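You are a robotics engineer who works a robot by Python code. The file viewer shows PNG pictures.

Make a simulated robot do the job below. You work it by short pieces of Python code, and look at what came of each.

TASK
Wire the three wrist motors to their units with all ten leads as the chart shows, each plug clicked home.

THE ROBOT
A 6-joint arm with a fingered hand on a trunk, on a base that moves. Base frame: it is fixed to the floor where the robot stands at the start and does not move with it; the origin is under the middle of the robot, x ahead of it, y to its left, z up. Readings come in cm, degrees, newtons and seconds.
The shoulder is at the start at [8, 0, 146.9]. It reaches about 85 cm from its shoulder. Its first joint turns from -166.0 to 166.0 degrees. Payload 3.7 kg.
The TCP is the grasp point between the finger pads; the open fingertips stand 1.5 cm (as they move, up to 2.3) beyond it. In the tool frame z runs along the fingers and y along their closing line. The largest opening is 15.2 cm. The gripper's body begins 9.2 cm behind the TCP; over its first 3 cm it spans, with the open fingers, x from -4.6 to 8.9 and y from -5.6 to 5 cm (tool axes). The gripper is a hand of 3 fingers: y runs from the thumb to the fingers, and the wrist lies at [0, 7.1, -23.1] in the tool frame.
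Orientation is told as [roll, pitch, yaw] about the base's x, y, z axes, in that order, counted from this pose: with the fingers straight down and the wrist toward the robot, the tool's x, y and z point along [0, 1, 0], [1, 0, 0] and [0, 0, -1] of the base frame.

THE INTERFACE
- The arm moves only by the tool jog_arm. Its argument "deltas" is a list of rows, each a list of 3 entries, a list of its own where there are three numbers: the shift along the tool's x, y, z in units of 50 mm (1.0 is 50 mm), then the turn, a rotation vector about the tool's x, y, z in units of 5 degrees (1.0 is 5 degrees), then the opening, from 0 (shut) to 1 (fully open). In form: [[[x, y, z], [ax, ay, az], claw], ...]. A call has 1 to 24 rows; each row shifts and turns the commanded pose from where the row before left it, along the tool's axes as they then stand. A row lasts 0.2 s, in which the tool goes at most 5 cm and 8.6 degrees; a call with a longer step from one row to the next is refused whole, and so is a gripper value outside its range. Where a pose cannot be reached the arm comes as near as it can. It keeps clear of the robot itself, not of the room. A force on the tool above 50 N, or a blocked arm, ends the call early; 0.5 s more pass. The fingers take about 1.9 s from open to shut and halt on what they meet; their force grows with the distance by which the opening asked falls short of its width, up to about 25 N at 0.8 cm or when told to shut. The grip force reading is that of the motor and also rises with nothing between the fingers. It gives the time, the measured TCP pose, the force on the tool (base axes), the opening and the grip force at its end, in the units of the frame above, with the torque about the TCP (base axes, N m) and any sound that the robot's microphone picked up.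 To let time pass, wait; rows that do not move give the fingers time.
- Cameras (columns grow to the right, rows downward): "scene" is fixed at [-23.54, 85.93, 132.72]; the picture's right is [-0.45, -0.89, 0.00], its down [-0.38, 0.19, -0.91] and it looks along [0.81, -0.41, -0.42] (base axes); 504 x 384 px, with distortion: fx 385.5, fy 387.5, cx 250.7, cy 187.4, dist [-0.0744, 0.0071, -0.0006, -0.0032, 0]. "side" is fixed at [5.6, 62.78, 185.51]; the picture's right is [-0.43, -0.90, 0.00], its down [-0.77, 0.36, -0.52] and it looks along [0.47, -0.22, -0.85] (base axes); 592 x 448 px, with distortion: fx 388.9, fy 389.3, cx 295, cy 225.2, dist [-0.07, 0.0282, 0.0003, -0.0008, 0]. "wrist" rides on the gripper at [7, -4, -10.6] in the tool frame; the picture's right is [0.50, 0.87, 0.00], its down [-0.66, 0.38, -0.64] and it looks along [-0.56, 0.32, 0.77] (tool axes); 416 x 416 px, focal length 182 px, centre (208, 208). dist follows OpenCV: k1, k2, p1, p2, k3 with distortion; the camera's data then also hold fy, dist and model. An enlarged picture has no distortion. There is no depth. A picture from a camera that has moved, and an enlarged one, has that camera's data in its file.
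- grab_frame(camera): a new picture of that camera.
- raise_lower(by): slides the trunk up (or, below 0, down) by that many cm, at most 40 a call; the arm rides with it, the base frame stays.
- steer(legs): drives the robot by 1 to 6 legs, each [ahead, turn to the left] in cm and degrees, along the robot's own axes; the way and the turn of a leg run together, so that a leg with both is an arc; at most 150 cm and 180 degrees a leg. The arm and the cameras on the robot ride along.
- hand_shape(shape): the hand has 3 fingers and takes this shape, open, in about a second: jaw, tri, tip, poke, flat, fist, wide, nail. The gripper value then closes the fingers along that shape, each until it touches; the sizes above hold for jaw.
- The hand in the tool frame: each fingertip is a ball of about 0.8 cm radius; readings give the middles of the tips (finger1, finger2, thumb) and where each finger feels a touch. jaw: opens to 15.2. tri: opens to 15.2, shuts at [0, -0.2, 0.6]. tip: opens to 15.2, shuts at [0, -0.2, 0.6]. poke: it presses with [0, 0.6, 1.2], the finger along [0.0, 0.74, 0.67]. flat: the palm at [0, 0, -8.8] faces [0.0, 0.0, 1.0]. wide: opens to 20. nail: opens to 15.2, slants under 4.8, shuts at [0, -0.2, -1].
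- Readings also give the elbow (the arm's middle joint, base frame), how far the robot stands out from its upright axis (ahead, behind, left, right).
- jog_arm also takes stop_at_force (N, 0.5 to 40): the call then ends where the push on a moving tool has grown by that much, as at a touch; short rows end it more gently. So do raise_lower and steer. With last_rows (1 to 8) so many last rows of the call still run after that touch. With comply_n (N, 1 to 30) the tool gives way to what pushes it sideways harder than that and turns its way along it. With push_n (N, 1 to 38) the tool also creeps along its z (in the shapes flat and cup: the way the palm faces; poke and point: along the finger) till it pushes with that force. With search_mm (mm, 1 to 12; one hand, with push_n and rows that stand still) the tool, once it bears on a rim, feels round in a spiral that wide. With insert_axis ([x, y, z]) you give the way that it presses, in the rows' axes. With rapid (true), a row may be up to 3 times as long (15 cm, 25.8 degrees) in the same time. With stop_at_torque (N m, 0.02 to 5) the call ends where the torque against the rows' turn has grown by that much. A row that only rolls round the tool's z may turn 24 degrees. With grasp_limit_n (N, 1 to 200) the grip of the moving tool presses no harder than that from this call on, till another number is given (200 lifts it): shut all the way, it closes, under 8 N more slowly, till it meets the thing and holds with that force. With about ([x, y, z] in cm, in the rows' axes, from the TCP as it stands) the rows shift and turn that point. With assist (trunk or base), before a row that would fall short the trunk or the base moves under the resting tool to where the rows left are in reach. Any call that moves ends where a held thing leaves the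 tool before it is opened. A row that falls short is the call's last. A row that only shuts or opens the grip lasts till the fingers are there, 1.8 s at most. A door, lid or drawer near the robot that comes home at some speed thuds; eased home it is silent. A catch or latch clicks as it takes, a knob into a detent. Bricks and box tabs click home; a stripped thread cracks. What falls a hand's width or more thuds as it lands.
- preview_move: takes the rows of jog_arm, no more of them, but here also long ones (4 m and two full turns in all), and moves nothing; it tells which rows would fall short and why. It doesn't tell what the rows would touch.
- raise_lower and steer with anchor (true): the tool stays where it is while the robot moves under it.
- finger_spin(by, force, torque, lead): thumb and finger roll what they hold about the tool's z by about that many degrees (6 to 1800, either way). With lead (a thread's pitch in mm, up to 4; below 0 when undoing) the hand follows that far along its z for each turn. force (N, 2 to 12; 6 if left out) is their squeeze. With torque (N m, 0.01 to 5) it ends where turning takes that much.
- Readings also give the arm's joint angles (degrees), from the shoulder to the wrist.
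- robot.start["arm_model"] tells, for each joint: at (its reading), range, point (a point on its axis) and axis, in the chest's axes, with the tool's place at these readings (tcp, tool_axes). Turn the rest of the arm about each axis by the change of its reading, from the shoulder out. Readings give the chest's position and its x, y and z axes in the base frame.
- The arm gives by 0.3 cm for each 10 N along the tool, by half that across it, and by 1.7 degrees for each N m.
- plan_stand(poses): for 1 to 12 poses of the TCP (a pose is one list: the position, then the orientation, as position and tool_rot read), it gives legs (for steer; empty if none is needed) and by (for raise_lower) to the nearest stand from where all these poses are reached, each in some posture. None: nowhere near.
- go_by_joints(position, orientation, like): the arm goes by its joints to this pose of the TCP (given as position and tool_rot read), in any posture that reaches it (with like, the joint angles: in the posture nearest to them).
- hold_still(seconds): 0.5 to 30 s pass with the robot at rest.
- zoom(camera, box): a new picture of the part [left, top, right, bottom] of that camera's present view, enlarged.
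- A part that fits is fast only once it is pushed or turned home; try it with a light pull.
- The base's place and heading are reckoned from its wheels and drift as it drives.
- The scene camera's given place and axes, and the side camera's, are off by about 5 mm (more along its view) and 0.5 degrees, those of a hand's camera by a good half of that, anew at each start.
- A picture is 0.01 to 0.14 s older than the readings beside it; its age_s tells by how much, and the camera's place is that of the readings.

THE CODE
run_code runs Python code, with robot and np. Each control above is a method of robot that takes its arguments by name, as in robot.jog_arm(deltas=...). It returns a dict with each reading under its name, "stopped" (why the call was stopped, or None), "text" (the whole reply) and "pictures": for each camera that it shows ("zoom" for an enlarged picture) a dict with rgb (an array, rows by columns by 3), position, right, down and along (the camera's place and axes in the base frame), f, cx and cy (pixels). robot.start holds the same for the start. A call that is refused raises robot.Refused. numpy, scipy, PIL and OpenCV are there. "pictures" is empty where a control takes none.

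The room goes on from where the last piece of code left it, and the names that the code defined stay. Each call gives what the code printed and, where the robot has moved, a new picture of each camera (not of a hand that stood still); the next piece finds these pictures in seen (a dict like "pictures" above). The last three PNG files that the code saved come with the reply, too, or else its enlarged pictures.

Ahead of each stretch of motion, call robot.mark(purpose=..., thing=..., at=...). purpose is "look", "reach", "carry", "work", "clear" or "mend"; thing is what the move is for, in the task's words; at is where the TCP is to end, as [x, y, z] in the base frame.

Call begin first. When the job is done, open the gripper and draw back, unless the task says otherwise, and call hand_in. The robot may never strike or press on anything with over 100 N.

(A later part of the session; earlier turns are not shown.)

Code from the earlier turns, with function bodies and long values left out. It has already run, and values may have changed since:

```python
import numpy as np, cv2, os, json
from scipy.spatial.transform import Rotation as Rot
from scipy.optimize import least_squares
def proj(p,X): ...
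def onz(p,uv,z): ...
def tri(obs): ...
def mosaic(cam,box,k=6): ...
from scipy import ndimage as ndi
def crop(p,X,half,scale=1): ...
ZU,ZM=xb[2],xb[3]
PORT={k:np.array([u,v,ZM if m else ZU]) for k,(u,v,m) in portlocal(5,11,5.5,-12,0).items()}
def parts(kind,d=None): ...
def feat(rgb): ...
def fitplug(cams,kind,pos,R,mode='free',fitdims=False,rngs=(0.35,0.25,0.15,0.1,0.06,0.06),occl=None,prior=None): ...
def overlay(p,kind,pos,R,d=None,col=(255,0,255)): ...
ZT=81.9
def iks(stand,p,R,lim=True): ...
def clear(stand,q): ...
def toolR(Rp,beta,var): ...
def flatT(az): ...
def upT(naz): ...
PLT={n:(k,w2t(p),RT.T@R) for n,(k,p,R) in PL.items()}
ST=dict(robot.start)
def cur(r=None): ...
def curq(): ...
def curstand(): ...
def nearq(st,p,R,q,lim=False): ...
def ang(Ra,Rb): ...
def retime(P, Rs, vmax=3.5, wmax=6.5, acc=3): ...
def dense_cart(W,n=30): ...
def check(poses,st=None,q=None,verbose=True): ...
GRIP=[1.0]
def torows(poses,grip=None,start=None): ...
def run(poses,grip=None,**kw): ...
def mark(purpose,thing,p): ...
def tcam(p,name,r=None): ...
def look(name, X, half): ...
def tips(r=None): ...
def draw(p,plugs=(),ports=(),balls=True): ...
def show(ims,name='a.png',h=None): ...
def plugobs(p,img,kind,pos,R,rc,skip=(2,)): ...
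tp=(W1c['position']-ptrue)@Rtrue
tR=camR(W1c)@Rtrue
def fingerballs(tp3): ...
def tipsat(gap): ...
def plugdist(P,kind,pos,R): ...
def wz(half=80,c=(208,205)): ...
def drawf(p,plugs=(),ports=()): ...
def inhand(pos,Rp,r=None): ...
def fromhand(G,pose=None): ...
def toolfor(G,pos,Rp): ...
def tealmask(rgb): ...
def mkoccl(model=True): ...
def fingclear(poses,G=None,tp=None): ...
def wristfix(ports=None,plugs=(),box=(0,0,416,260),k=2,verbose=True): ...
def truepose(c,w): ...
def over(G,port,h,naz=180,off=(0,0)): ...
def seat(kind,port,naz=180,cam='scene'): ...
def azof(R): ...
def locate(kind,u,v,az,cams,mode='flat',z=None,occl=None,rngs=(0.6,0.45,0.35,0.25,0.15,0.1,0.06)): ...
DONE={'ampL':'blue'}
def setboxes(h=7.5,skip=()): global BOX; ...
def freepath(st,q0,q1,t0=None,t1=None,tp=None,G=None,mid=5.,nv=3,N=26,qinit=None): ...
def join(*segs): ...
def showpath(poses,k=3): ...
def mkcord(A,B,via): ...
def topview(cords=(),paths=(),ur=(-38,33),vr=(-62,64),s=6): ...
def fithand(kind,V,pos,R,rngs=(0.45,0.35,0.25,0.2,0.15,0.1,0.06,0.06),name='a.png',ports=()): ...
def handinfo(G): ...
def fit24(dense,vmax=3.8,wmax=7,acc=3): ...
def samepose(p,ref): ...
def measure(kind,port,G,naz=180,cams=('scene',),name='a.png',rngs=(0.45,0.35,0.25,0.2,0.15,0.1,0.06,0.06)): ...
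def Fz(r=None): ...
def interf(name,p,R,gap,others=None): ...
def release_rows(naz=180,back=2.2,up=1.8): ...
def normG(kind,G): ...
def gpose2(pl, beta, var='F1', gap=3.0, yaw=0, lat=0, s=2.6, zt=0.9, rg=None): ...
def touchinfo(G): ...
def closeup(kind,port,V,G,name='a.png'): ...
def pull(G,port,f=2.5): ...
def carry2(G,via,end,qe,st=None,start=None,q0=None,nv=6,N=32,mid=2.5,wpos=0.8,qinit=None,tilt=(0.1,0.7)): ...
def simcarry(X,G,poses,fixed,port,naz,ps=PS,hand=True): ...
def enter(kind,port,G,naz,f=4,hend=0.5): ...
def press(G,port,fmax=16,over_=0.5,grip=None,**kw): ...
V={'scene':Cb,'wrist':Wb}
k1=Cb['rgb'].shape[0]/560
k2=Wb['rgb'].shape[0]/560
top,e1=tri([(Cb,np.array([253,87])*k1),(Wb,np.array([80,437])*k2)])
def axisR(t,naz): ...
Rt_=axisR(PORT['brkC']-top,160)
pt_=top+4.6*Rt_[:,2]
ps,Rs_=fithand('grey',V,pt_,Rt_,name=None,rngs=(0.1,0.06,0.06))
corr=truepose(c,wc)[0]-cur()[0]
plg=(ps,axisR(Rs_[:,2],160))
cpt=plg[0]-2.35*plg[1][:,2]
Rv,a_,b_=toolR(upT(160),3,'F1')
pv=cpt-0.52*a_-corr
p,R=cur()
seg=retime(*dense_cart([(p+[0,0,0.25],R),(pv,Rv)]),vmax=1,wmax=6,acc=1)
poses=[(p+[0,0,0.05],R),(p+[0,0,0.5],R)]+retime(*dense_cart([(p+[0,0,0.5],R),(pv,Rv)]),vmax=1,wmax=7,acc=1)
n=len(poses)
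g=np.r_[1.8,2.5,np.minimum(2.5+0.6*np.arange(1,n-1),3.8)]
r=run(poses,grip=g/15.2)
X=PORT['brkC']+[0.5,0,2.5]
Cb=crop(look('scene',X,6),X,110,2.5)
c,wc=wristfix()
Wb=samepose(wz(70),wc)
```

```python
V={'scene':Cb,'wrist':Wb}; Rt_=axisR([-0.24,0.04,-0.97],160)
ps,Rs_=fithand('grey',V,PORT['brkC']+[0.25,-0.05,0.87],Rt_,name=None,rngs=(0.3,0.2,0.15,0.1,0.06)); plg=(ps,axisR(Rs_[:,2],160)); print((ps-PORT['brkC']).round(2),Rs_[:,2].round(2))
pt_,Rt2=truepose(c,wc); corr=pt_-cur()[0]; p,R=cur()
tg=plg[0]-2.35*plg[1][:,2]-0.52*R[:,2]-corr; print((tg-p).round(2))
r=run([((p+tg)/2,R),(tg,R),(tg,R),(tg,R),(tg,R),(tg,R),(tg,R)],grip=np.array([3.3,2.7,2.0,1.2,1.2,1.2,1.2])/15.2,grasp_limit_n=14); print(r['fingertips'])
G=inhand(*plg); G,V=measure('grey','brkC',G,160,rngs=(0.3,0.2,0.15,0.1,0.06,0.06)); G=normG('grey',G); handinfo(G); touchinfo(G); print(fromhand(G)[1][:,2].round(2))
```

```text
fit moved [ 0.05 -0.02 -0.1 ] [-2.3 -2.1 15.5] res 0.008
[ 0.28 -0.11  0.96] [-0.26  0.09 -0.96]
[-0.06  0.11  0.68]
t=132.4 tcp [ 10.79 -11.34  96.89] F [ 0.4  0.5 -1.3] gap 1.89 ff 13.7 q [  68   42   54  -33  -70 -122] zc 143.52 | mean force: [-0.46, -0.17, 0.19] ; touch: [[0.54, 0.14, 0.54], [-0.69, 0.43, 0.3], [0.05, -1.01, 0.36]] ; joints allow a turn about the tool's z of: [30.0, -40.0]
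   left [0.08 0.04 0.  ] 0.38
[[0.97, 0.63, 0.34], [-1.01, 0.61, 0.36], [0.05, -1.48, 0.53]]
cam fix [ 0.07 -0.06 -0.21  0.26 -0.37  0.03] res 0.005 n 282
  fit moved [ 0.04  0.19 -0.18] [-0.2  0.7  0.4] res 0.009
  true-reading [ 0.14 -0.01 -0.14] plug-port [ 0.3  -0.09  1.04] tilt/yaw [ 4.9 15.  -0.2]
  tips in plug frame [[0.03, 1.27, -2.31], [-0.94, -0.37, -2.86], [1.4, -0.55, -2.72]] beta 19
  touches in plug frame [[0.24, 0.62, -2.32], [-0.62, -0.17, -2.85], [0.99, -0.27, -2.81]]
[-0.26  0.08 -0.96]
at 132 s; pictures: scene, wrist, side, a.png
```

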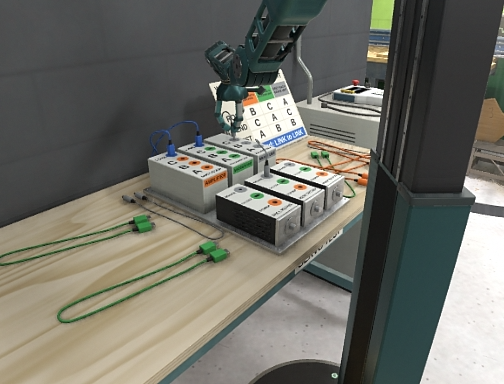

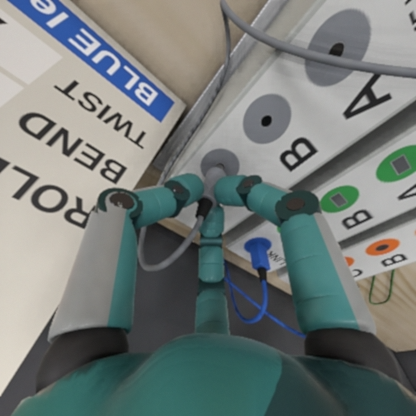

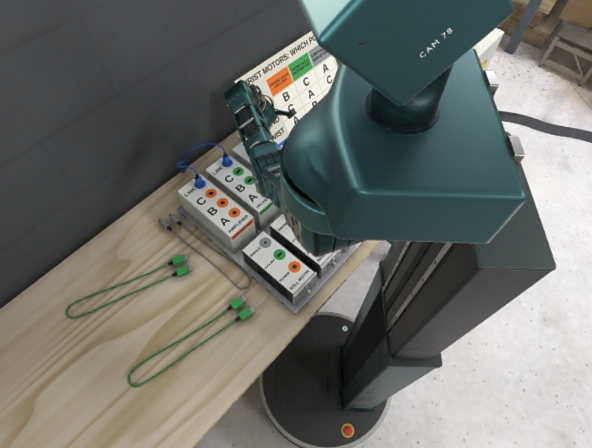

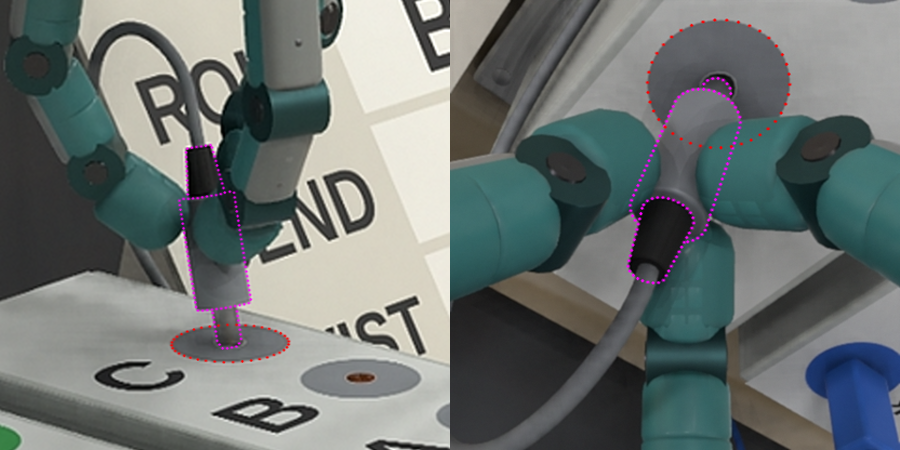

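```python
mark('work','grey lead, plug into brake unit port C',over(G,'brkC',0,160)[0])
a,Ra=fromhand(G); tip0=a+1.15*Ra[:,2]; Ru=upT(160); rv_=Rot.from_matrix(Ra.T@Ru).as_rotvec(); poses=[]
for x in(0.2,0.45,0.7,0.9,1.0):
    Rx=Ra@Rot.from_rotvec(rv_*x).as_matrix(); tp_=tip0+(PORT['brkC']+[0,0,0.05]-tip0)*x; poses.append(toolfor(G,tp_-1.15*Rx[:,2],Rx))
r=run(poses,stop_at_force=5)
G,V=measure('grey','brkC',G,160,rngs=(0.2,0.15,0.1,0.06,0.06),name=None); G=normG('grey',G); closeup('grey','brkC',V,G,'b.png')
def tipoff(G,port):
    a,Ra=fromhand(G); return a+1.15*Ra[:,2]-PORT[port]
print(tipoff(G,'brkC').round(2))
ok=enter('grey','brkC',G,160,f=5)
G,V=measure('grey','brkC',G,160,rngs=(0.3,0.2,0.15,0.1,0.06,0.06),name=None); G=normG('grey',G); closeup('grey','brkC',V,G); print(tipoff(G,'brkC').round(2))
```

```text
t=133.9 tcp [  9.76 -10.75  97.23] F [-0.3 -0.3 -0.5] gap 1.76 ff 13.8 q [  69   27   78  -31  -64 -119] zc 143.52 | touch: [[0.65, 0.1, 0.62], [-0.7, 0.32, 0.41], [0.09, -0.96, 0.38]] ; joints allow a turn about the tool's z of: [310.0, -40.0]
   left [-0.06 -0.25 -0.14] 0.27
cam fix [ 0.12 -0.05 -0.23  0.14 -0.3   0.07] res 0.004 n 256
  fit moved [ 0.27 -0.05 -0.06] [  2.1   0.1 -10.1] res 0.006
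  true-reading [ 0.16 -0.02 -0.17] plug-port [ 0.18 -0.03  1.23] tilt/yaw [-0.5 -2.1 10.1]
[ 0.22 -0.03  0.08]
t=135.6 tcp [  9.69 -10.92  96.77] F [-0.4  0.5  3.4] gap 1.8 ff 13.8 q [  69   29   75  -32  -64 -120] zc 143.44 | touch: [[0.51, 0.17, 0.59], [-0.67, 0.37, 0.34], [-0.02, -1.0, 0.39]] ; joints allow a turn about the tool's z of: [110.0, -40.0]
   left [ 0.01  0.19 -0.26] 0.22
   plug-port [-0.   -0.2   0.76]
cam fix [ 0.19 -0.07 -0.25  0.14 -0.26  0.06] res 0.004 n 261
  fit moved [-0.13  0.27 -0.23] [-0.8 -0.6 -9.4] res 0.009
  true-reading [ 0.23 -0.03 -0.2 ] plug-port [ 0.02 -0.01  0.79] tilt/yaw [0.7 0.2 9.6]
[ 0.01  0.   -0.36]
at 136 s; pictures: scene, wrist, side, b.png, a.png
```

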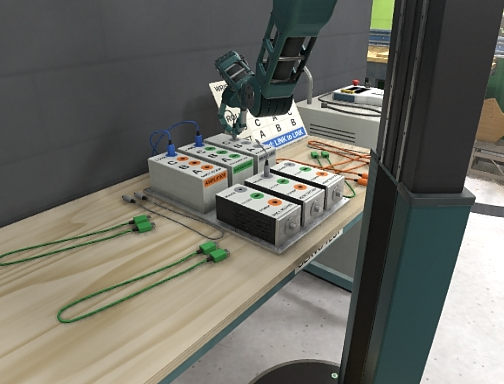

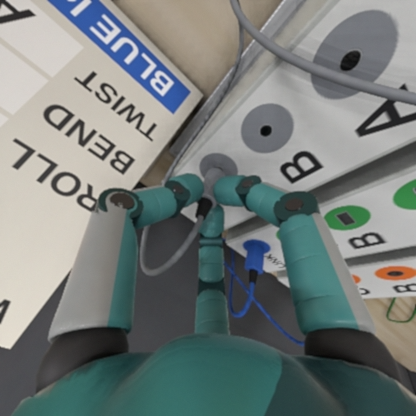

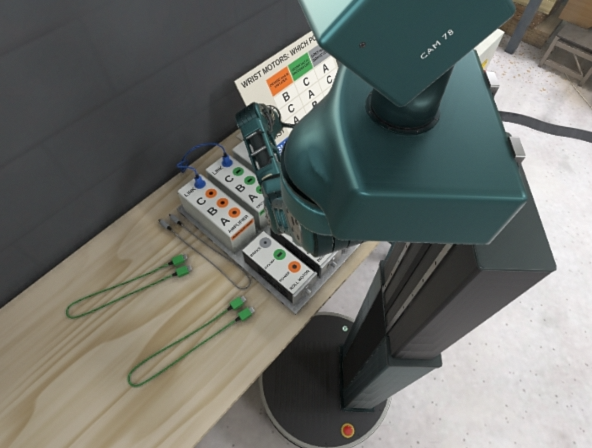

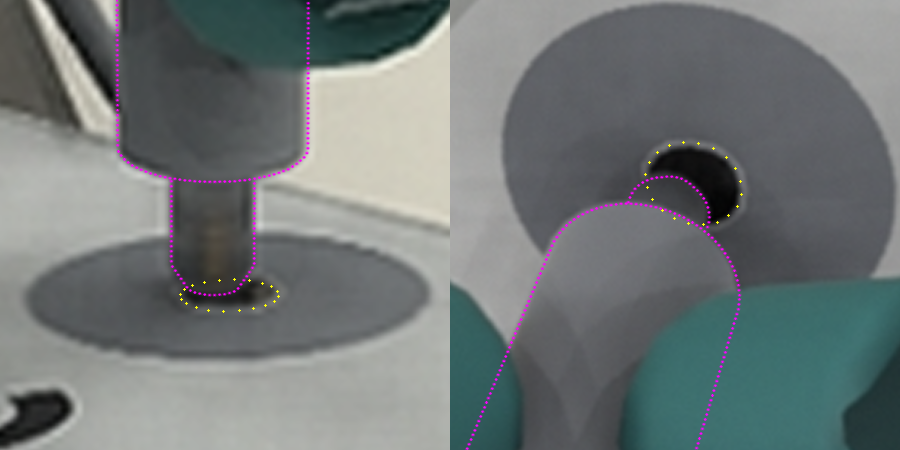

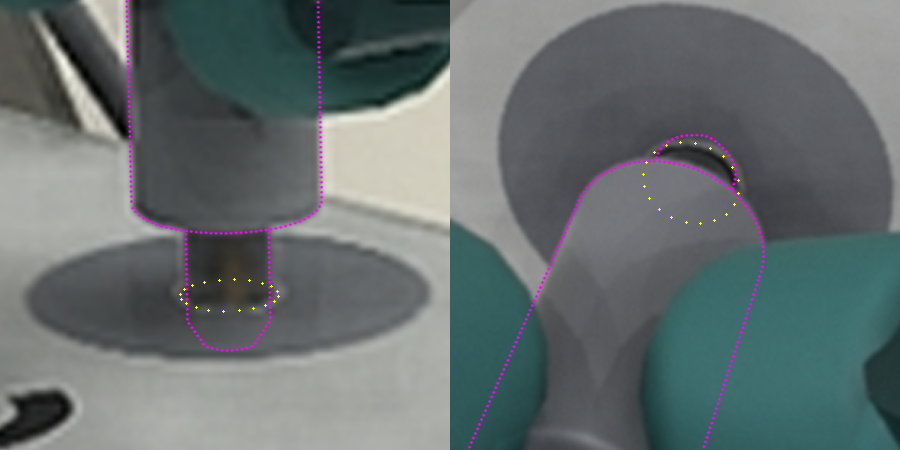

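```python
ok=press(G,'brkC',grasp_limit_n=22,grip=0.85/15.2); print(ST['fingertips'])
if ok: pull(G,'brkC')
show([seat('grey','brkC',160)[1]])
```

```text
t=137.9 tcp [  9.61 -10.84  95.81] F [-2.3  1.9 10. ] gap 1.92 ff 21.8 q [  69   28   73  -32  -62 -118] zc 143.36 | touch: [[0.59, 0.2, 0.74], [-0.72, 0.31, 0.32], [-0.02, -0.94, 0.4]] ; joints allow a turn about the tool's z of: [100.0, -40.0] ; heard: snap
   left [ 0.07 -0.08 -0.33] 0.22
   plug-port [-0.05  0.06 -0.17]
[[0.89, 0.44, 0.23], [-1.01, 0.61, 0.36], [0.01, -1.56, 0.35]]
t=139.4 tcp [  9.62 -10.83  95.86] F [-0.5  1.2  0.5] gap 1.91 ff 21.7 q [  69   28   74  -32  -63 -119] zc 143.34 | mean force: [0.18, 0.45, 1.34] ; touch: [[0.69, 0.26, 0.59], [-0.71, 0.32, 0.24], [-0.02, -1.03, 0.42]] ; joints allow a turn about the tool's z of: [100.0, -40.0]
   left [-0.01 -0.01  0.66] 0.5
   plug-port [-0.05  0.09 -0.12]
at 139 s; pictures: scene, wrist, side, a.png
```

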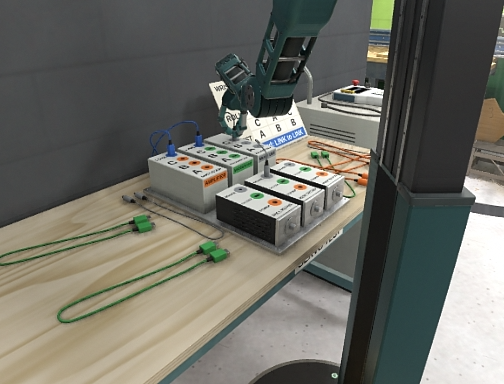

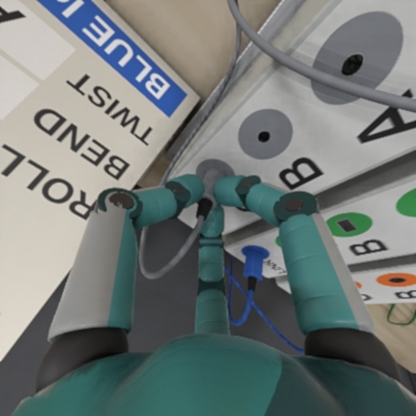

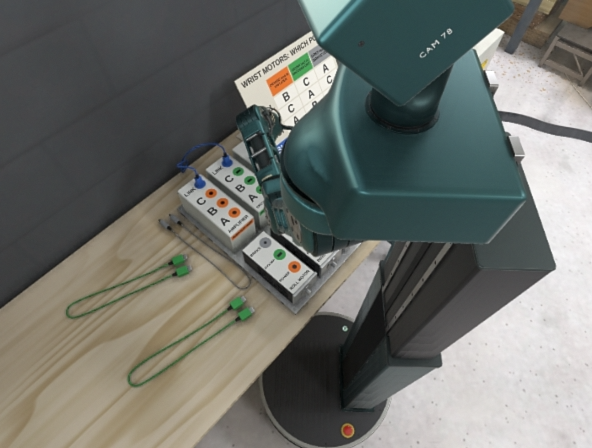

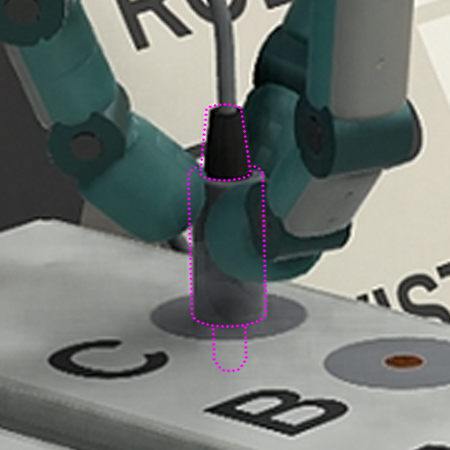

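```python
def pull(G,port,f=2.5):
    p,R=cur(); F=max(Fz(),0); d=F/12.+0.45; n=int(np.ceil(d/0.16))
    r=run([(p+[0,0,d*(i+1)/n],R) for i in range(n)],stop_at_force=F+f); print('   plug-port',(fromhand(G)[0]-PORT[port]).round(2)); return r
pull(G,'brkC'); DONE['brkC']='grey'; PLT.pop('Y2b')
Cm=tcam(mosaic('scene',[115,185,200,245],k=6),'scene'); Sm=tcam(mosaic('side',[145,200,243,274],k=6),'side')
PLT['Y1a'],i1=locate('grey',19.3,25.05,2,[Cm,Sm],rngs=(0.3,0.2,0.1,0.06)); PLT['Y1b'],i2=locate('grey',19.4,21.65,2,[Cm,Sm],rngs=(0.3,0.2,0.1,0.06))
show(i1+i2+[seat('grey','brkC',160)[1]],h=300)
pl=PLT['Y1a']; t=pl[2][:,2]; x=pl[2][:,0]
def fingerat(P,az,beta,gap,which=1,zt=0.9,var='F1'):
    Rt,a_,b_=toolR(flatT(az),beta,var); T=Rt@tipsat(gap)[which]; return np.array([P[0],P[1],ZT+zt])-T,Rt
Pf=pl[1]-4.1*t-1.45*x
p1,R1=fingerat(Pf,-24,38,2.9); print(interf('Y1a',p1,R1,2.9),fingclear([(p1+[0,0,1],R1)],tp=tipsat(2.9)),[ (q.round(),np.round(clear(curstand(),q),1)) for q in iks(curstand(),p1,R1)])
```

```text
t=140.7 tcp [  9.68 -10.82  95.96] F [-0.7  0.9  0.6] gap 1.88 ff 22.3 q [  69   28   74  -32  -63 -119] zc 143.35 | touch: [[0.62, 0.22, 0.54], [-0.66, 0.24, 0.37], [-0.03, -0.93, 0.37]] ; joints allow a turn about the tool's z of: [100.0, -40.0] ; stopped in row 4: the force on the tool changed by as much as was asked; the commanded pose now lies on the row's line, as far along as the tool got
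   left [-0.06 -0.01  0.39] 0.0
   plug-port [ 0.    0.09 -0.02]
grey [20.25 25.07 82.63] az 3.0 pitch 0.0 roll 0.0 res 0.007
grey [19.39 21.66 82.62] az 2.3 pitch 0.0 roll 0.0 res 0.007
{'Y1a': [0.36, 0.05], 'Y1b': [-0.04, 0.14]} 0.86 [(array([ 31.,  19.,  55.,  26., -35.,  60.]), array([4.3, 7.2])), (array([  31.,   19.,   55., -154.,   35., -120.]), array([4.3, 7.2])), (array([-149.,  -66.,   55.,  -27.,  -33.,  -75.]), array([4.3, 7.2])), (array([-149.,  -66.,   55.,  153.,   33.,  105.]), array([4.3, 7.2]))]
at 141 s; pictures: scene, wrist, side, a.png
```

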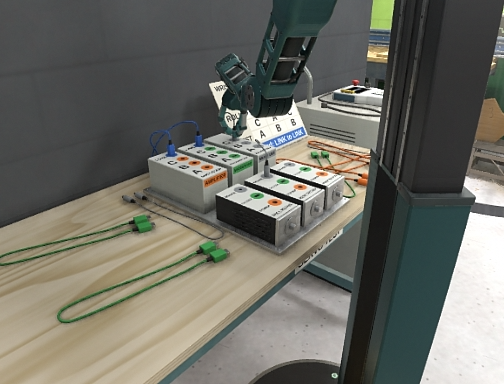

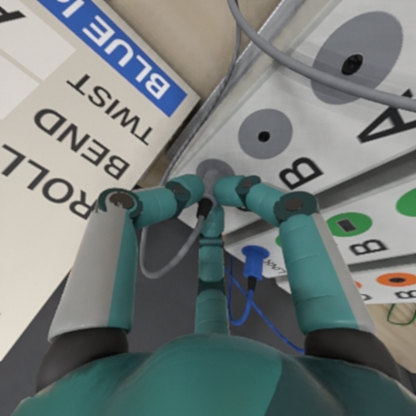

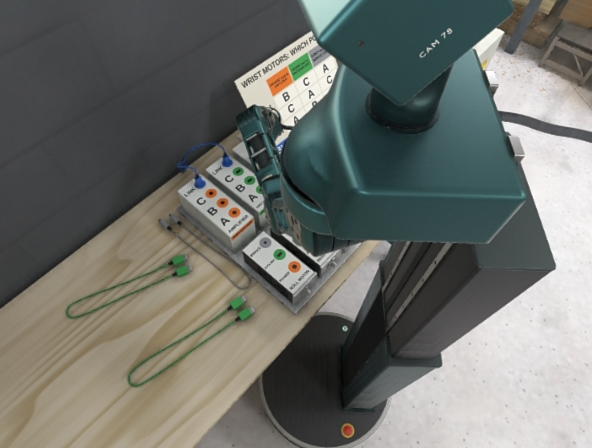

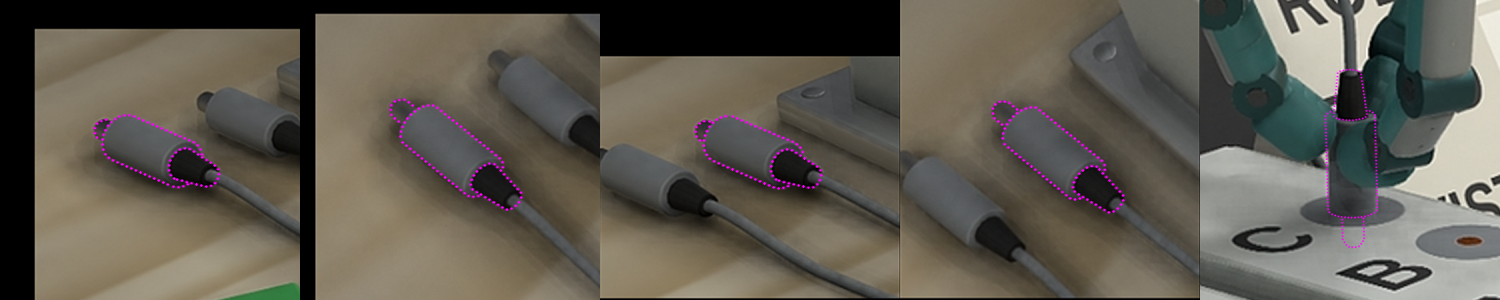

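```python
def goto_from_port(target,qguess,gap,naz=180,t1=(0,0,-1),mid=4,relgap=2.9,qinit=None,back=2.2,up=1.8,st=None):
    st=st or curstand(); rel,a,b=release_rows(naz,back,up); q1=nearq(st,*b,curq()); q2=nearq(st,*target,np.array(qguess,float)); setboxes()
    n=np.array([np.cos(np.radians(naz)),np.sin(np.radians(naz)),up/back])
    seg=freepath(st,q1,q2,t0=n,t1=t1,tp=tipsat(gap),mid=mid,qinit=qinit); D=join(dense_cart([a,b]),seg)
    for v,w_,ac in[(4,7.5,3),(4.5,8.1,2.5),(4.9,8.45,2)]:
        ps_=retime(*D,vmax=v,wmax=w_,acc=ac)
        if len(ps_)<=21: break
    poses=rel+ps_; c=check(poses); showpath(poses); print('   finger clearance',fingclear(poses[6:-3],tp=tipsat(gap)))
    g=np.r_[[relgap]*6,[gap]*(len(poses)-6)]/15.2
    return poses,g,c
def go(poses,g,**kw):
    if len(poses)>24:
        run(poses[:3],grip=g[:3],**kw); return run(poses[3:],grip=g[3:])
    return run(poses,grip=g,**kw)
Pf=pl[1]-4.5*t-1.45*x; p1,R1=fingerat(Pf,-24,38,2.9); print(interf('Y1a',p1,R1,2.9))
poses,g,c=goto_from_port((p1+[0,0,2.0],R1),[31,19,55,26,-35,60],2.9,naz=160,mid=5,back=2.2,up=2.8,relgap=3.2)
if c['m']>1.5 and c['dq']<22:
    mark('reach','grey lead for the ROLL motor, first plug',p1)
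    r=go(poses,g,grasp_limit_n=11)
    w=wz(70); c,wc=wristfix([],[PLT[n] for n in('Y1a','Y1b')],box=(100,80,330,330),k=3); corr=truepose(c,wc)[0]-cur()[0]; print(corr.round(2))
    show([drawf(samepose(wz(70),wc),[PLT['Y1a'],PLT['Y1b']]),seat('grey','brkC',160)[1]],h=420)
```

```text
{'Y1a': [0.52, 0.07], 'Y1b': [0.09, 0.16]}
  rows 31 margins [ 94.  65.  27. 132.  43.  49.] hand 2.0 arm 8.6 maxdq 11 end [ 31.  16.  63.  23. -40.  65.]
   [[10, -11, 96], [8, -10, 98], [5, -6, 103], [7, 0, 106], [10, 6, 108], [13, 12, 109], [14, 17, 109], [15, 21, 107], [16, 24, 102], [17, 26, 95], [17, 25, 86]]
   finger clearance 3.39
t=141.8 tcp [  9.61 -10.85  96.1 ] F [ 0.1 -0.3  0.4] gap 3.32 ff 0.0 q [  69   28   74  -32  -64 -119] zc 143.34 | joints allow a turn about the tool's z of: [110.0, -40.0]
   left [-0.02  0.06 -0.04] 0.31
t=147.1 tcp [16.6  25.72 97.54] F [-0.2 -0.   0. ] gap 2.92 ff 0.0 q [ 31   5  90  16 -45  46] zc 143.34 | joints allow a turn about the tool's z of: [40.0, -250.0]
t=148.3 tcp [17.07 24.96 85.98] F [-0.2 -0.  -1.2] gap 2.92 ff 0.0 q [ 31  16  63  23 -39  64] zc 143.43 | joints allow a turn about the tool's z of: [40.0, -110.0]
   left [-0.21  0.13  0.06] 0.31
cam fix [ 0.31  0.1  -0.06 -0.16  0.2   0.08] res 0.004 n 117
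[ 0.29  0.08 -0.04]
at 148 s; pictures: scene, wrist, side, a.png
```

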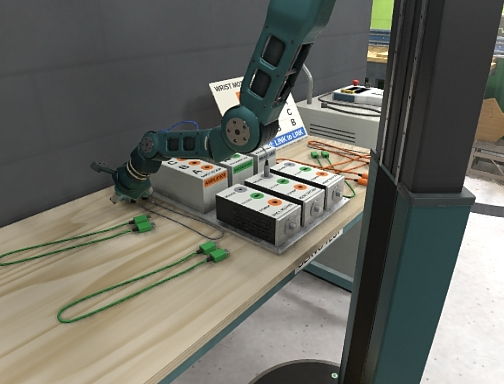

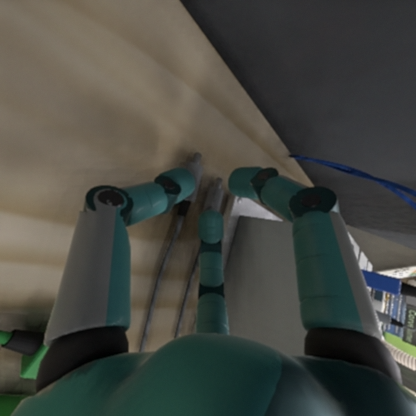

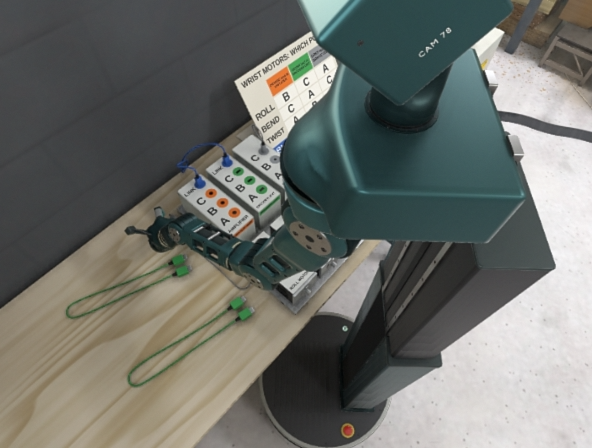

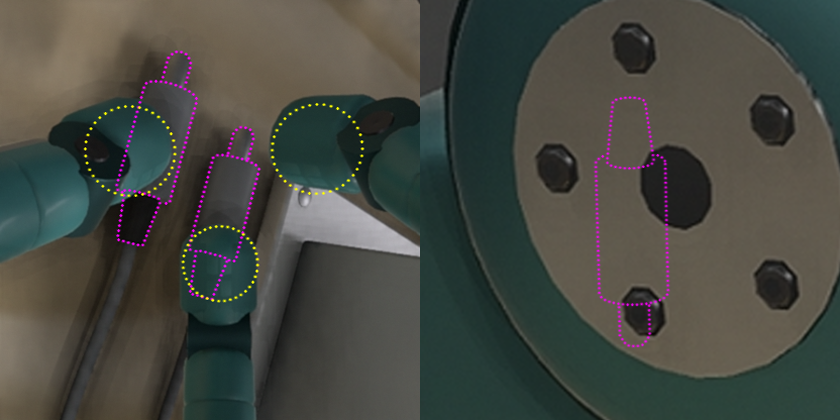

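```python
def fittable(cams,kind,pos,R,occl=None,rngs=(0.5,0.35,0.25,0.15,0.1,0.06),free=(0,1,5)):
    pos=np.array(pos,float); R=np.array(R,float); F=[feat(p['rgb']) for p in cams]; Ps=parts(kind)[0]
    for rc in rngs:
        O=[]
        for p,img in zip(cams,F):
            for X,T,N,W_ in plugobs(p,img,kind,pos,R,rc,skip=()):
                ok=~occl(p,X) if occl is not None and len(X) else np.ones(len(X),bool); O.append((p,(X[ok]-pos)@R,T[ok],N[ok],W_[ok]))
        def up_(y):
            x=np.zeros(6); x[list(free)]=y; return pos+x[:3],Rot.from_rotvec(x[3:]).as_matrix()@R
        def rr(y):
            p2,R2=up_(y); return np.concatenate([((proj(p,L@R2.T+p2)-T)*N).sum(1)*W_ for p,L,T,N,W_ in O if len(L)]+[y*0.02])
        f=least_squares(rr,np.zeros(len(free)),loss='cauchy',f_scale=max(0.015,rc*0.2)); pos,R=up_(f.x)
    return (kind,pos,R),float(np.median(np.abs(f.fun)))
tg=p1-corr
poses=[(tg+[0,0,z],R1) for z in(1.4,0.8,0.4,0.2)]+[(tg+[0,0,0.15]+x*s,R1) for s in(0.4,0.9,1.4,1.8)]
r=run(poses,stop_at_force=4)
w=wz(70); w=wz(70); w['position']=w['position']+corr
show([drawf(w,[PLT['Y1a'],PLT['Y1b']])],h=520)
```

```text
t=150.5 tcp [16.44 27.04 84.25] F [ 0.2 -0.3 -0.5] gap 2.92 ff 0.1 q [ 28  18  57  23 -34  66] zc 143.48 | joints allow a turn about the tool's z of: [30.0, -90.0]
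   left [ 0.05 -0.24 -0.01] 0.24
at 151 s; pictures: scene, wrist, side, a.png
```

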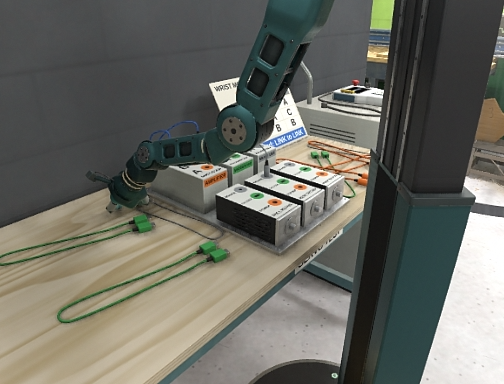

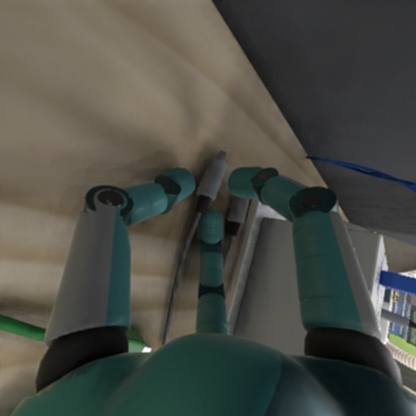

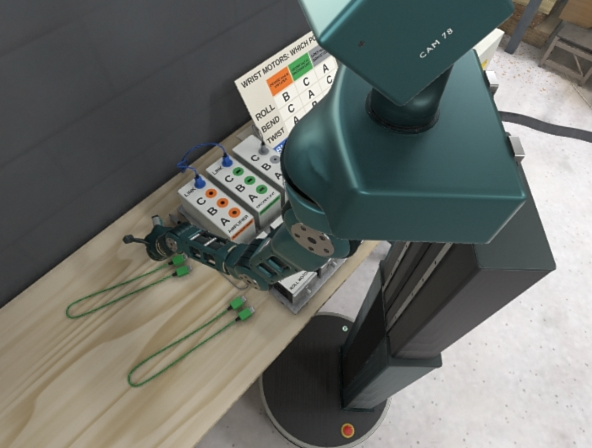

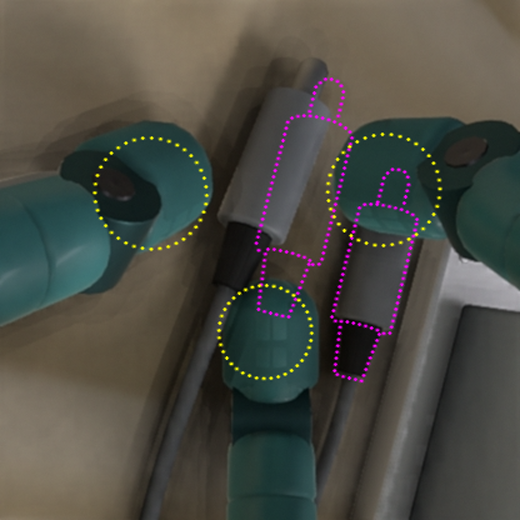

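```python
def fromclicks(kind,cam,tip,rear,k=1.):
    z=ZT+{'grey':0.72,'orange':1.01,'green':0.78,'blue':0.7}[kind]
    a=onz(cam,np.array(tip,float)*k,z); b=onz(cam,np.array(rear,float)*k,z); R=flatT(np.degrees(np.arctan2(*(a-b)[[1,0]]))); return kind,(a+b)/2+R[:,2]*(5.75/2-1.15),R
k=w['rgb'].shape[0]/520
g0=fromclicks('grey',w,(317,62),(230,287),k); pl,e=fittable([w],*g0,occl=mkoccl(),rngs=(0.25,0.15,0.1,0.06)); PLT['Y1a']=pl; print(pl[1].round(2),azof(pl[2]).round(1),e)
for yaw in(0,-4,-8):
    pg,Rg=gpose2(pl,38,gap=2.7,s=2.55,yaw=yaw); print(yaw,interf('Y1a',pg,Rg,2.7),(pg-cur()[0]-corr).round(2),ang(Rg,cur()[1]).round(1),np.round(clear(curstand(),nearq(curstand(),pg,Rg,curq())),1))
show([draw(w,[pl],[],False)],h=416)
```

```text
[20.39 25.92 82.62] -6.0 0.00916289079238804
0 {'Y1a': [0.26, 0.63], 'Y1b': [-0.0, 0.07]} [ 1.18 -0.94 -0.2 ] 18.0 [4.2 4.5]
-4 {'Y1a': [0.23, 0.58], 'Y1b': [0.26, 0.25]} [ 1.18 -0.94 -0.2 ] 14.0 [4.3 5.1]
-8 {'Y1a': [0.19, 0.54], 'Y1b': [0.48, 0.44]} [ 1.18 -0.95 -0.2 ] 10.0 [4.3 5.8]
at 151 s; pictures: a.png
```

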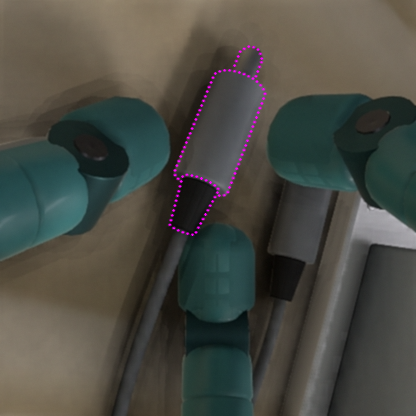

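```python
def seat_and_pinch(pl,pg,Rg,corr,g1=2.3,g2=1.2,limit=11,dz=-0.25,via=()):
    tg=pg-corr
    poses=retime(*dense_cart([cur()]+[(v-corr,Rg) for v in via]+[(tg+[0,0,0.2],Rg)]),vmax=0.55,wmax=4,acc=1); n=len(poses); poses+=[(tg+[0,0,z],Rg) for z in(0.05,-0.1,-0.25,-0.4)]
    r=run(poses,grip=np.r_[[GRIP[0]*15.2]*max(n-1,0),[g1]*5]/15.2,stop_at_force=3); h=(tips()+corr)[1:,2].mean()-ZT; print('   tips over table %.2f'%h,(cur()[0]-tg).round(2))
    if h>1.08 or np.abs((cur()[0]-tg)[:2]).max()>0.4: print('   NOT DOWN'); return False
    p,R=cur(); r=run([(p+[0,0,dz/2],R)]+[(p+[0,0,dz],R)]*4,grip=g2/15.2,grasp_limit_n=limit); print(r['fingertips']); return True
def handcam():
    # wrist close-up with the camera placed in the tool frame (fixed mount)
    w=wz(62); w=wz(62); w.update(position=MT['p'],right=MT['R'][0],down=MT['R'][1],along=MT['R'][2]); return w
MT={'p':tp.copy(),'R':tR.copy()}
def fitG(kind,G0,name='a.png',rngs=(0.35,0.25,0.15,0.1,0.06,0.06)):
    w=handcam(); D=ndi.distance_transform_edt(1-tealmask(w['rgb']))
    def oc(p,X): q=proj(p,X); return ndi.map_coordinates(D,[q[:,1],q[:,0]],order=1,mode='nearest')<4
    pos,R,_,e=fitplug([w],kind,*G0,occl=oc,rngs=rngs); G=normG(kind,(pos,R)); handinfo(G); touchinfo(G); print('   res %.3f'%e)
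    if name: show([overlay(w,kind,*G)],name,h=416)
    return G
pg,Rg=gpose2(pl,37,gap=2.3,s=2.55,yaw=-3)
if seat_and_pinch(pl,pg,Rg,corr,via=[cur()[0]+corr+[0.3,-0.6,0]]):
    G=fitG('grey',inhand(pl[1]-corr,pl[2]))
```

```text
t=153.8 tcp [17.54 26.02 83.76] F [-0.4  0.1  2.5] gap 2.24 ff 1.3 q [ 36  19  52  41 -43  33] zc 143.48 | touch: [-, -, [-0.48, -1.69, 1.33]] ; joints allow a turn about the tool's z of: [70.0, -120.0] ; stopped in row 10: the force on the tool changed by as much as was asked; the commanded pose now lies on the row's line, as far along as the tool got
   left [ 0.05  0.09 -0.19] 0.41
   tips over table 0.80 [-0.05 -0.09 -0.21]
t=154.9 tcp [17.67 26.03 83.63] F [-0.1  0.7  2.3] gap 1.97 ff 11.1 q [ 37  20  51  42 -42  32] zc 143.4 | mean force: [-1.2, 1.1, 3.82] ; touch: [[0.28, 0.1, 0.93], [-1.08, 0.32, 0.43], [-0.32, -1.07, 0.63]] ; joints allow a turn about the tool's z of: [70.0, -120.0]
   left [-0.12 -0.01 -0.12] 0.19
[[0.49, 0.29, 0.11], [-1.34, 0.82, 0.49], [0.02, -1.44, 0.48]]
  tips in plug frame [[0.04, 1.35, -2.06], [-1.37, 0.17, -2.69], [1.26, 0.04, -2.44]] beta 38
  touches in plug frame [[0.01, 0.63, -1.58], [-0.8, 0.15, -2.7], [0.75, -0.11, -2.43]]
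   res 0.004
at 155 s; pictures: scene, wrist, side, a.png
```

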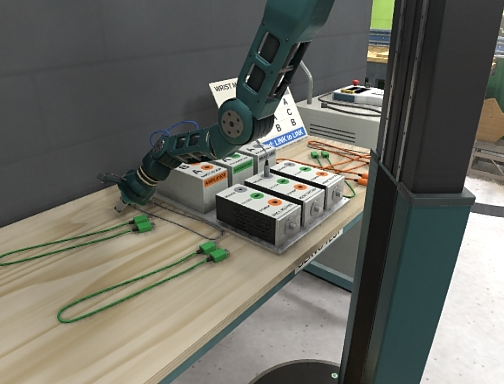

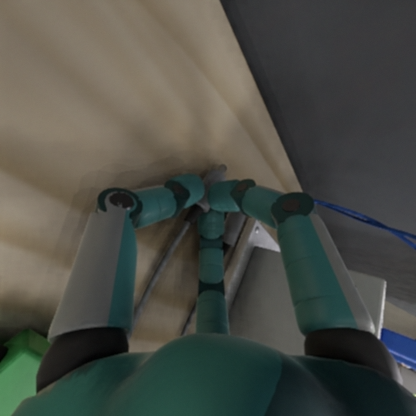

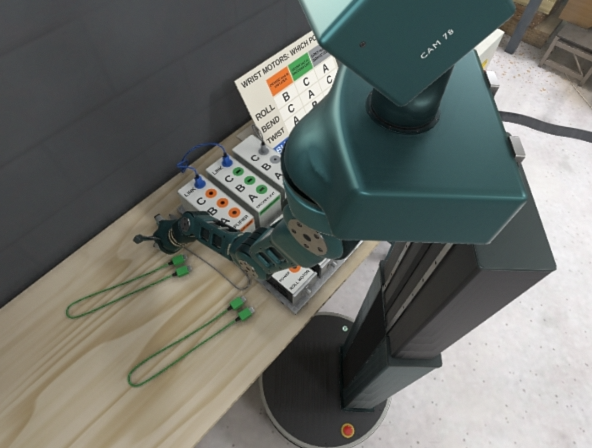

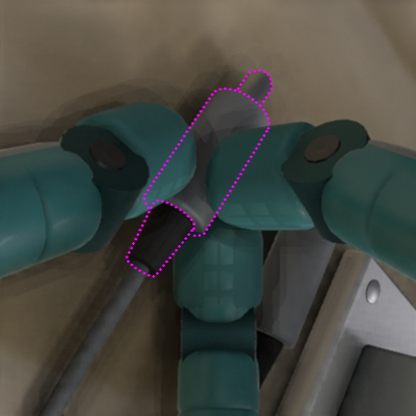

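```python
st=curstand()
for nz in(180,160,140,120,100,80,60): print(nz,[(q.round().astype(int).tolist(),np.round(clear(st,q),1).tolist()) for q in iks(st,*over(G,'rollB',1,nz))])
print(curq())
```

```text
180 [([77, -35, 125, 9, -27, -150], [6.8, 15.1])]
160 [([37, -34, 125, -58, -59, -68], [6.9, 15.4])]
140 [([19, -25, 121, -63, -95, -54], [6.8, 15.6])]
120 []
100 []
80 []
60 []
[ 36.6  19.7  50.9  42.1 -42.4  31.7]
at 155 s; pictures: none, as the robot has not moved
```

```python
def preview(poses,start=None):
    rows=torows(poses[:24],start=start); t_=robot.preview_move(deltas=rows)['text']; print('   preview:',t_.split('\nfingertips')[0][:600]); return t_.startswith('every row')
setboxes(); cand={}; ims=[]
Xy,L=mkcord(fromhand(G),PLT['Y1b'][1:],[(10,26.6),(0,25.5),(-8,24.4),(-13,24),(-15.3,22),(-13,19.8),(-3,19.9),(8,21.2)]); print(L)
for nz,qe in[(150,[27,-30,123,-62,-77,-60]),(170,[55,-36,126,-40,-38,-95])]:
    end=over(G,'rollB',2.3,nz)
    ps_=fit24(carry2(G,[(20,26.3,86),(14,27,94),(2,24,99),(-9,15,98),(-11.8,11.5,94.5)],end,qe)); c=check(ps_); preview(ps_); cand[nz]=(ps_,c)
    o=simcarry(Xy,G,ps_,None,'rollB',nz); ims.append(topview([(c_,x) for c_,x in zip([(0,0,0),(150,0,150)],o)],[[fromhand(G,x)[0] for x in ps_]],vr=(-20,45),s=5))
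show(ims,'b.png')
```

```text
63.50850625492338
  rows 27 margins [127.  36.   7. 102.   6.  84.] hand 3.8 arm 4.7 maxdq 9 end [ 25. -30. 126. -62. -81. -61.]
   preview: every row is in reach
   gaps [{}, {}] [([19.5, 21.2, 82.6], -4, 0), ([19.5, 21.2, 82.6], -4, 0)]
  rows 38 margins [ 89.  28.   7. 124.   5.  64.] hand 2.1 arm 2.5 maxdq 15 end [ 56. -37. 129. -39. -38. -95.]
   preview: every row is in reach
   gaps [{}, {}] [([19.5, 21.2, 82.6], -5, 0), ([19.5, 21.2, 82.6], -4, 0)]
at 155 s; pictures: scene, wrist, side, b.png
```

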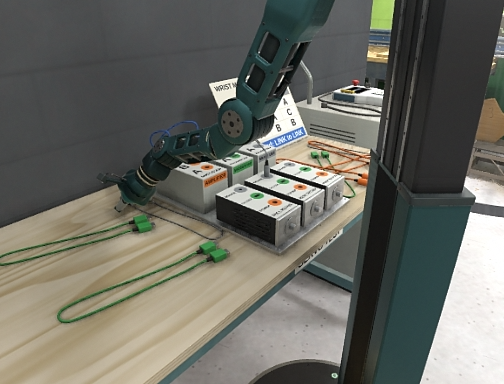

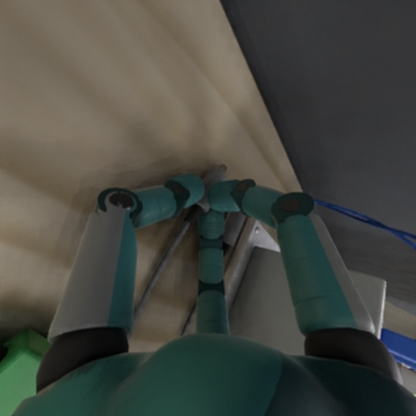

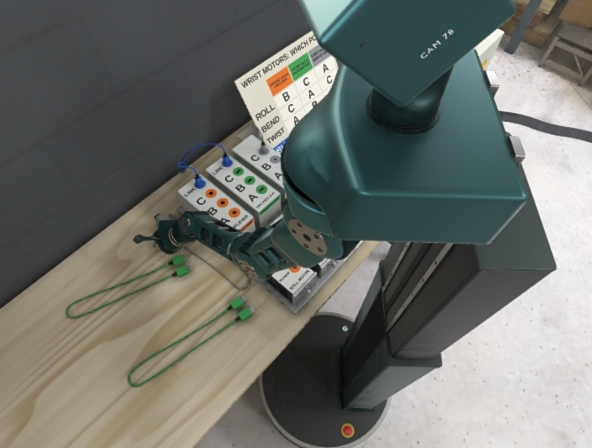

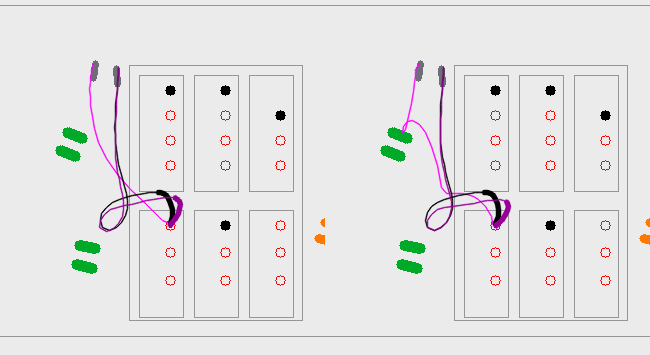

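```python
import inspect
names=['run','go','measure','enter','press','pull','goto_from_port','goto','over','normG','seat_and_pinch','slide_in','descend_close','gpose2','fingerat','mark','carry2','shut','fittable','fromclicks','locate','tcam','Z','mosaic','wz','wristfix','truepose','setod','simcarry','plugpath','freepath','showpath','check','interf','fingclear','retime','fit24','dense_cart','smooth_cart','handinfo','touchinfo','seat','closeup','snap','wide','fitG','fithand','gsnap','toolfor','fromhand','inhand','upT','flatT','azof','axisR','upright','iks','nearq','feas','scanz','clear','standat','withz','simdrive','held','setboxes','mkcord','sim1','tryroutes','portgaps','topview','orthoT','draw','drawf','show','tri','epi','onz','look','crop','samepose','preview','tipoff','pinchclose','carry','gpose']
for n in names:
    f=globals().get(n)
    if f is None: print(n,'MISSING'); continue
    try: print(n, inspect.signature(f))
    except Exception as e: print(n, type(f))
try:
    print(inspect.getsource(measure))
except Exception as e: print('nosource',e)
print(cur(),curq(),curstand())
print(G)
```

```text
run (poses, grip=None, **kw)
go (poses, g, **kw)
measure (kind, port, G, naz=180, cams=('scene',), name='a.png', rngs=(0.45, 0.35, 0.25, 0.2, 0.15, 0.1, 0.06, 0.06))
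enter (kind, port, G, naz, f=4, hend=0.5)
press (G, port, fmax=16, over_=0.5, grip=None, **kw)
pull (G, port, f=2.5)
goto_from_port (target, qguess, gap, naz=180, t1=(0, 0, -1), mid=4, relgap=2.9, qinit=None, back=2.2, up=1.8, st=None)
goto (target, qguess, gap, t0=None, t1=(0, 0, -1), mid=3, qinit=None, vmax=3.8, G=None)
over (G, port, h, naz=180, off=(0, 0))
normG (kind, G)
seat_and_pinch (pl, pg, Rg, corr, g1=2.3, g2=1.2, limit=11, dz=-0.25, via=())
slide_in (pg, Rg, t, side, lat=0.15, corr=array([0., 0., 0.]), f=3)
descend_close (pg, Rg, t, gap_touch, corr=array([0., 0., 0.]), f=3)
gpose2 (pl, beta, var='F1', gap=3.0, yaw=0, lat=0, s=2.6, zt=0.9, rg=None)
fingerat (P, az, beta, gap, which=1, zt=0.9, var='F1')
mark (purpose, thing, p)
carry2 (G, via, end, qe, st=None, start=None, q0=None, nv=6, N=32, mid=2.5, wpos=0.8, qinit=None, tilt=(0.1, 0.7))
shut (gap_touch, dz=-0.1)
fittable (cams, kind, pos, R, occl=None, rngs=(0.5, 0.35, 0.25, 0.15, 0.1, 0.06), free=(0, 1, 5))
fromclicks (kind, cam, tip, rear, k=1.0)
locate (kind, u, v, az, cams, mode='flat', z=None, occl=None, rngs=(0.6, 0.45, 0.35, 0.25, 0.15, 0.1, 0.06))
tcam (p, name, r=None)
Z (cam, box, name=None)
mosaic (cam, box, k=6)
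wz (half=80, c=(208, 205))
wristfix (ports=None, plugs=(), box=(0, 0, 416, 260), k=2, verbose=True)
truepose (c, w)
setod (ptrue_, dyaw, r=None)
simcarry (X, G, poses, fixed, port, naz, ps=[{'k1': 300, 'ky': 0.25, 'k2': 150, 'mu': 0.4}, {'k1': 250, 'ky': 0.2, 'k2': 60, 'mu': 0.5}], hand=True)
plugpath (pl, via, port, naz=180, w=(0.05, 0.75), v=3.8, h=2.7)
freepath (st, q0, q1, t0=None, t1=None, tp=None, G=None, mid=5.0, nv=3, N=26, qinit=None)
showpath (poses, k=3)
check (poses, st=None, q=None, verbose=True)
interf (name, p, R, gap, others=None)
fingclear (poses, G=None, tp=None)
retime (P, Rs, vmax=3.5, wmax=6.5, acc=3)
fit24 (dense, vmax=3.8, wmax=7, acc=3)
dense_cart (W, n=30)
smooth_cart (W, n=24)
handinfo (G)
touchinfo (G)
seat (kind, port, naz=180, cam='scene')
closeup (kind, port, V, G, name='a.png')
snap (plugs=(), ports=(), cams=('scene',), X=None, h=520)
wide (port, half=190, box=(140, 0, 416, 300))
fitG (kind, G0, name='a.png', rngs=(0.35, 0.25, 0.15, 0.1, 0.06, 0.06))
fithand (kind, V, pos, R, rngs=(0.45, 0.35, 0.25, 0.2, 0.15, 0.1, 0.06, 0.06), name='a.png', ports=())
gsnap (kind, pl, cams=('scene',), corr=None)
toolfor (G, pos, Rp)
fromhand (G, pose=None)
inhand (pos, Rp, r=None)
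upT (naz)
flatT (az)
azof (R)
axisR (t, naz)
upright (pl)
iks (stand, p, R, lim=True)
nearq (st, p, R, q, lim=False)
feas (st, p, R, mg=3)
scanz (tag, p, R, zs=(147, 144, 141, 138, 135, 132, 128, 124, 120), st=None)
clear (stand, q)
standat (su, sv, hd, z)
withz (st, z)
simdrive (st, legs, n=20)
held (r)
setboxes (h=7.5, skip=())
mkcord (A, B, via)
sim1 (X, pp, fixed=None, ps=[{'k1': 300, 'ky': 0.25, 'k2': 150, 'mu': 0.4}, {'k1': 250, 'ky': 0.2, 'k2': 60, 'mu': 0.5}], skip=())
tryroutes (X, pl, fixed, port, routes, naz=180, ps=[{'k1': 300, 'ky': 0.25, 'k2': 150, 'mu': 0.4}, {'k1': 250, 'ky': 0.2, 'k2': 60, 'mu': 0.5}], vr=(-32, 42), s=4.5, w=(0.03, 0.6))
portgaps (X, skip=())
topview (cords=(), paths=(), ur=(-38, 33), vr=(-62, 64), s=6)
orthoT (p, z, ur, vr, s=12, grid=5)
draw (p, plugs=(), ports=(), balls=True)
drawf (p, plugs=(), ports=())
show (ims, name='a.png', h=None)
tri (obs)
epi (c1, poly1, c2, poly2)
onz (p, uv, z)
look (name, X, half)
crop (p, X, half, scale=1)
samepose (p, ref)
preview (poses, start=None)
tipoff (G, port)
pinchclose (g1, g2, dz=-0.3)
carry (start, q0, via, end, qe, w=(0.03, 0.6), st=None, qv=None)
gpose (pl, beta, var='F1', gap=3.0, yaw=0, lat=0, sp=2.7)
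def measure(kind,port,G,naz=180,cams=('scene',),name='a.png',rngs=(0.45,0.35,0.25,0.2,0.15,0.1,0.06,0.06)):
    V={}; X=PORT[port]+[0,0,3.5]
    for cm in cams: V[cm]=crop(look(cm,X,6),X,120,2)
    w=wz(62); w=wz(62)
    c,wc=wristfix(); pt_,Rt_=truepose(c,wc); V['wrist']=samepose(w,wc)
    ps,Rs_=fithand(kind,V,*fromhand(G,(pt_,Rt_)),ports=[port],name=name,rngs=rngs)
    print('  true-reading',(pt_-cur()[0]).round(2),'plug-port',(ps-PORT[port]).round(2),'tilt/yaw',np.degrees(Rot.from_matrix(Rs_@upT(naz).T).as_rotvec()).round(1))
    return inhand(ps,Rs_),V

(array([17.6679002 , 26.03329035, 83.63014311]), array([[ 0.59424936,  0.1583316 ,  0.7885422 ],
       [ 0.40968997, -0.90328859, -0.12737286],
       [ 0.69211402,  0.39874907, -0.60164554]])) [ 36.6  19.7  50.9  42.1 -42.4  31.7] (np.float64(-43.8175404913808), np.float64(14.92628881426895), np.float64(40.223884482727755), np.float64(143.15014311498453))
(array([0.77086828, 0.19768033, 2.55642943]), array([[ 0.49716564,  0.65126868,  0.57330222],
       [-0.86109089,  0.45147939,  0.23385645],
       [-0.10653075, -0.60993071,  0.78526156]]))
at 155 s; pictures: none, as the robot has not moved
```

```python
s_=robot.grab_frame(camera='scene')['pictures']['scene']; d_=robot.grab_frame(camera='side')['pictures']['side']; w_=robot.grab_frame(camera='wrist')['pictures']['wrist']
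show([s_['rgb'],d_['rgb'],w_['rgb']],h=520)
poses=cand[150][0]; c=check(poses); showpath(poses,2); print([fromhand(G,x)[0].round().astype(int).tolist() for x in poses[::2]]); handinfo(G); print(GRIP, DONE, list(PLT))
```

```text
rows 27 margins [127.  36.   7. 102.   6.  84.] hand 3.8 arm 4.7 maxdq 9 end [ 25. -30. 126. -62. -81. -61.]
   [[18, 26, 84], [18, 26, 85], [17, 26, 87], [17, 26, 89], [15, 26, 91], [13, 26, 94], [10, 26, 97], [6, 25, 99], [0, 23, 101], [-6, 18, 101], [-10, 14, 100], [-12, 11, 96], [-12, 11, 95], [-13, 11, 95]]
[[20, 26, 83], [20, 26, 84], [20, 26, 86], [19, 27, 88], [17, 27, 90], [15, 27, 93], [12, 27, 95], [7, 26, 98], [1, 24, 99], [-5, 19, 99], [-10, 14, 97], [-12, 11, 94], [-12, 10, 92], [-12, 11, 92]]
  tips in plug frame [[0.04, 1.35, -2.06], [-1.37, 0.17, -2.69], [1.26, 0.04, -2.44]] beta 38
[0.07894736842105263] {'ampL': 'blue', 'encL': 'blue', 'bendB': 'grey', 'brkC': 'grey'} ['G2a', 'G2b', 'G1a', 'G1b', 'Y1a', 'Y1b', 'O1a', 'O1b', 'O2a', 'O2b', 'O3a', 'O3b', 'G3a', 'G3b', 'Y3a', 'Y3b']
at 155 s; pictures: a.png
```

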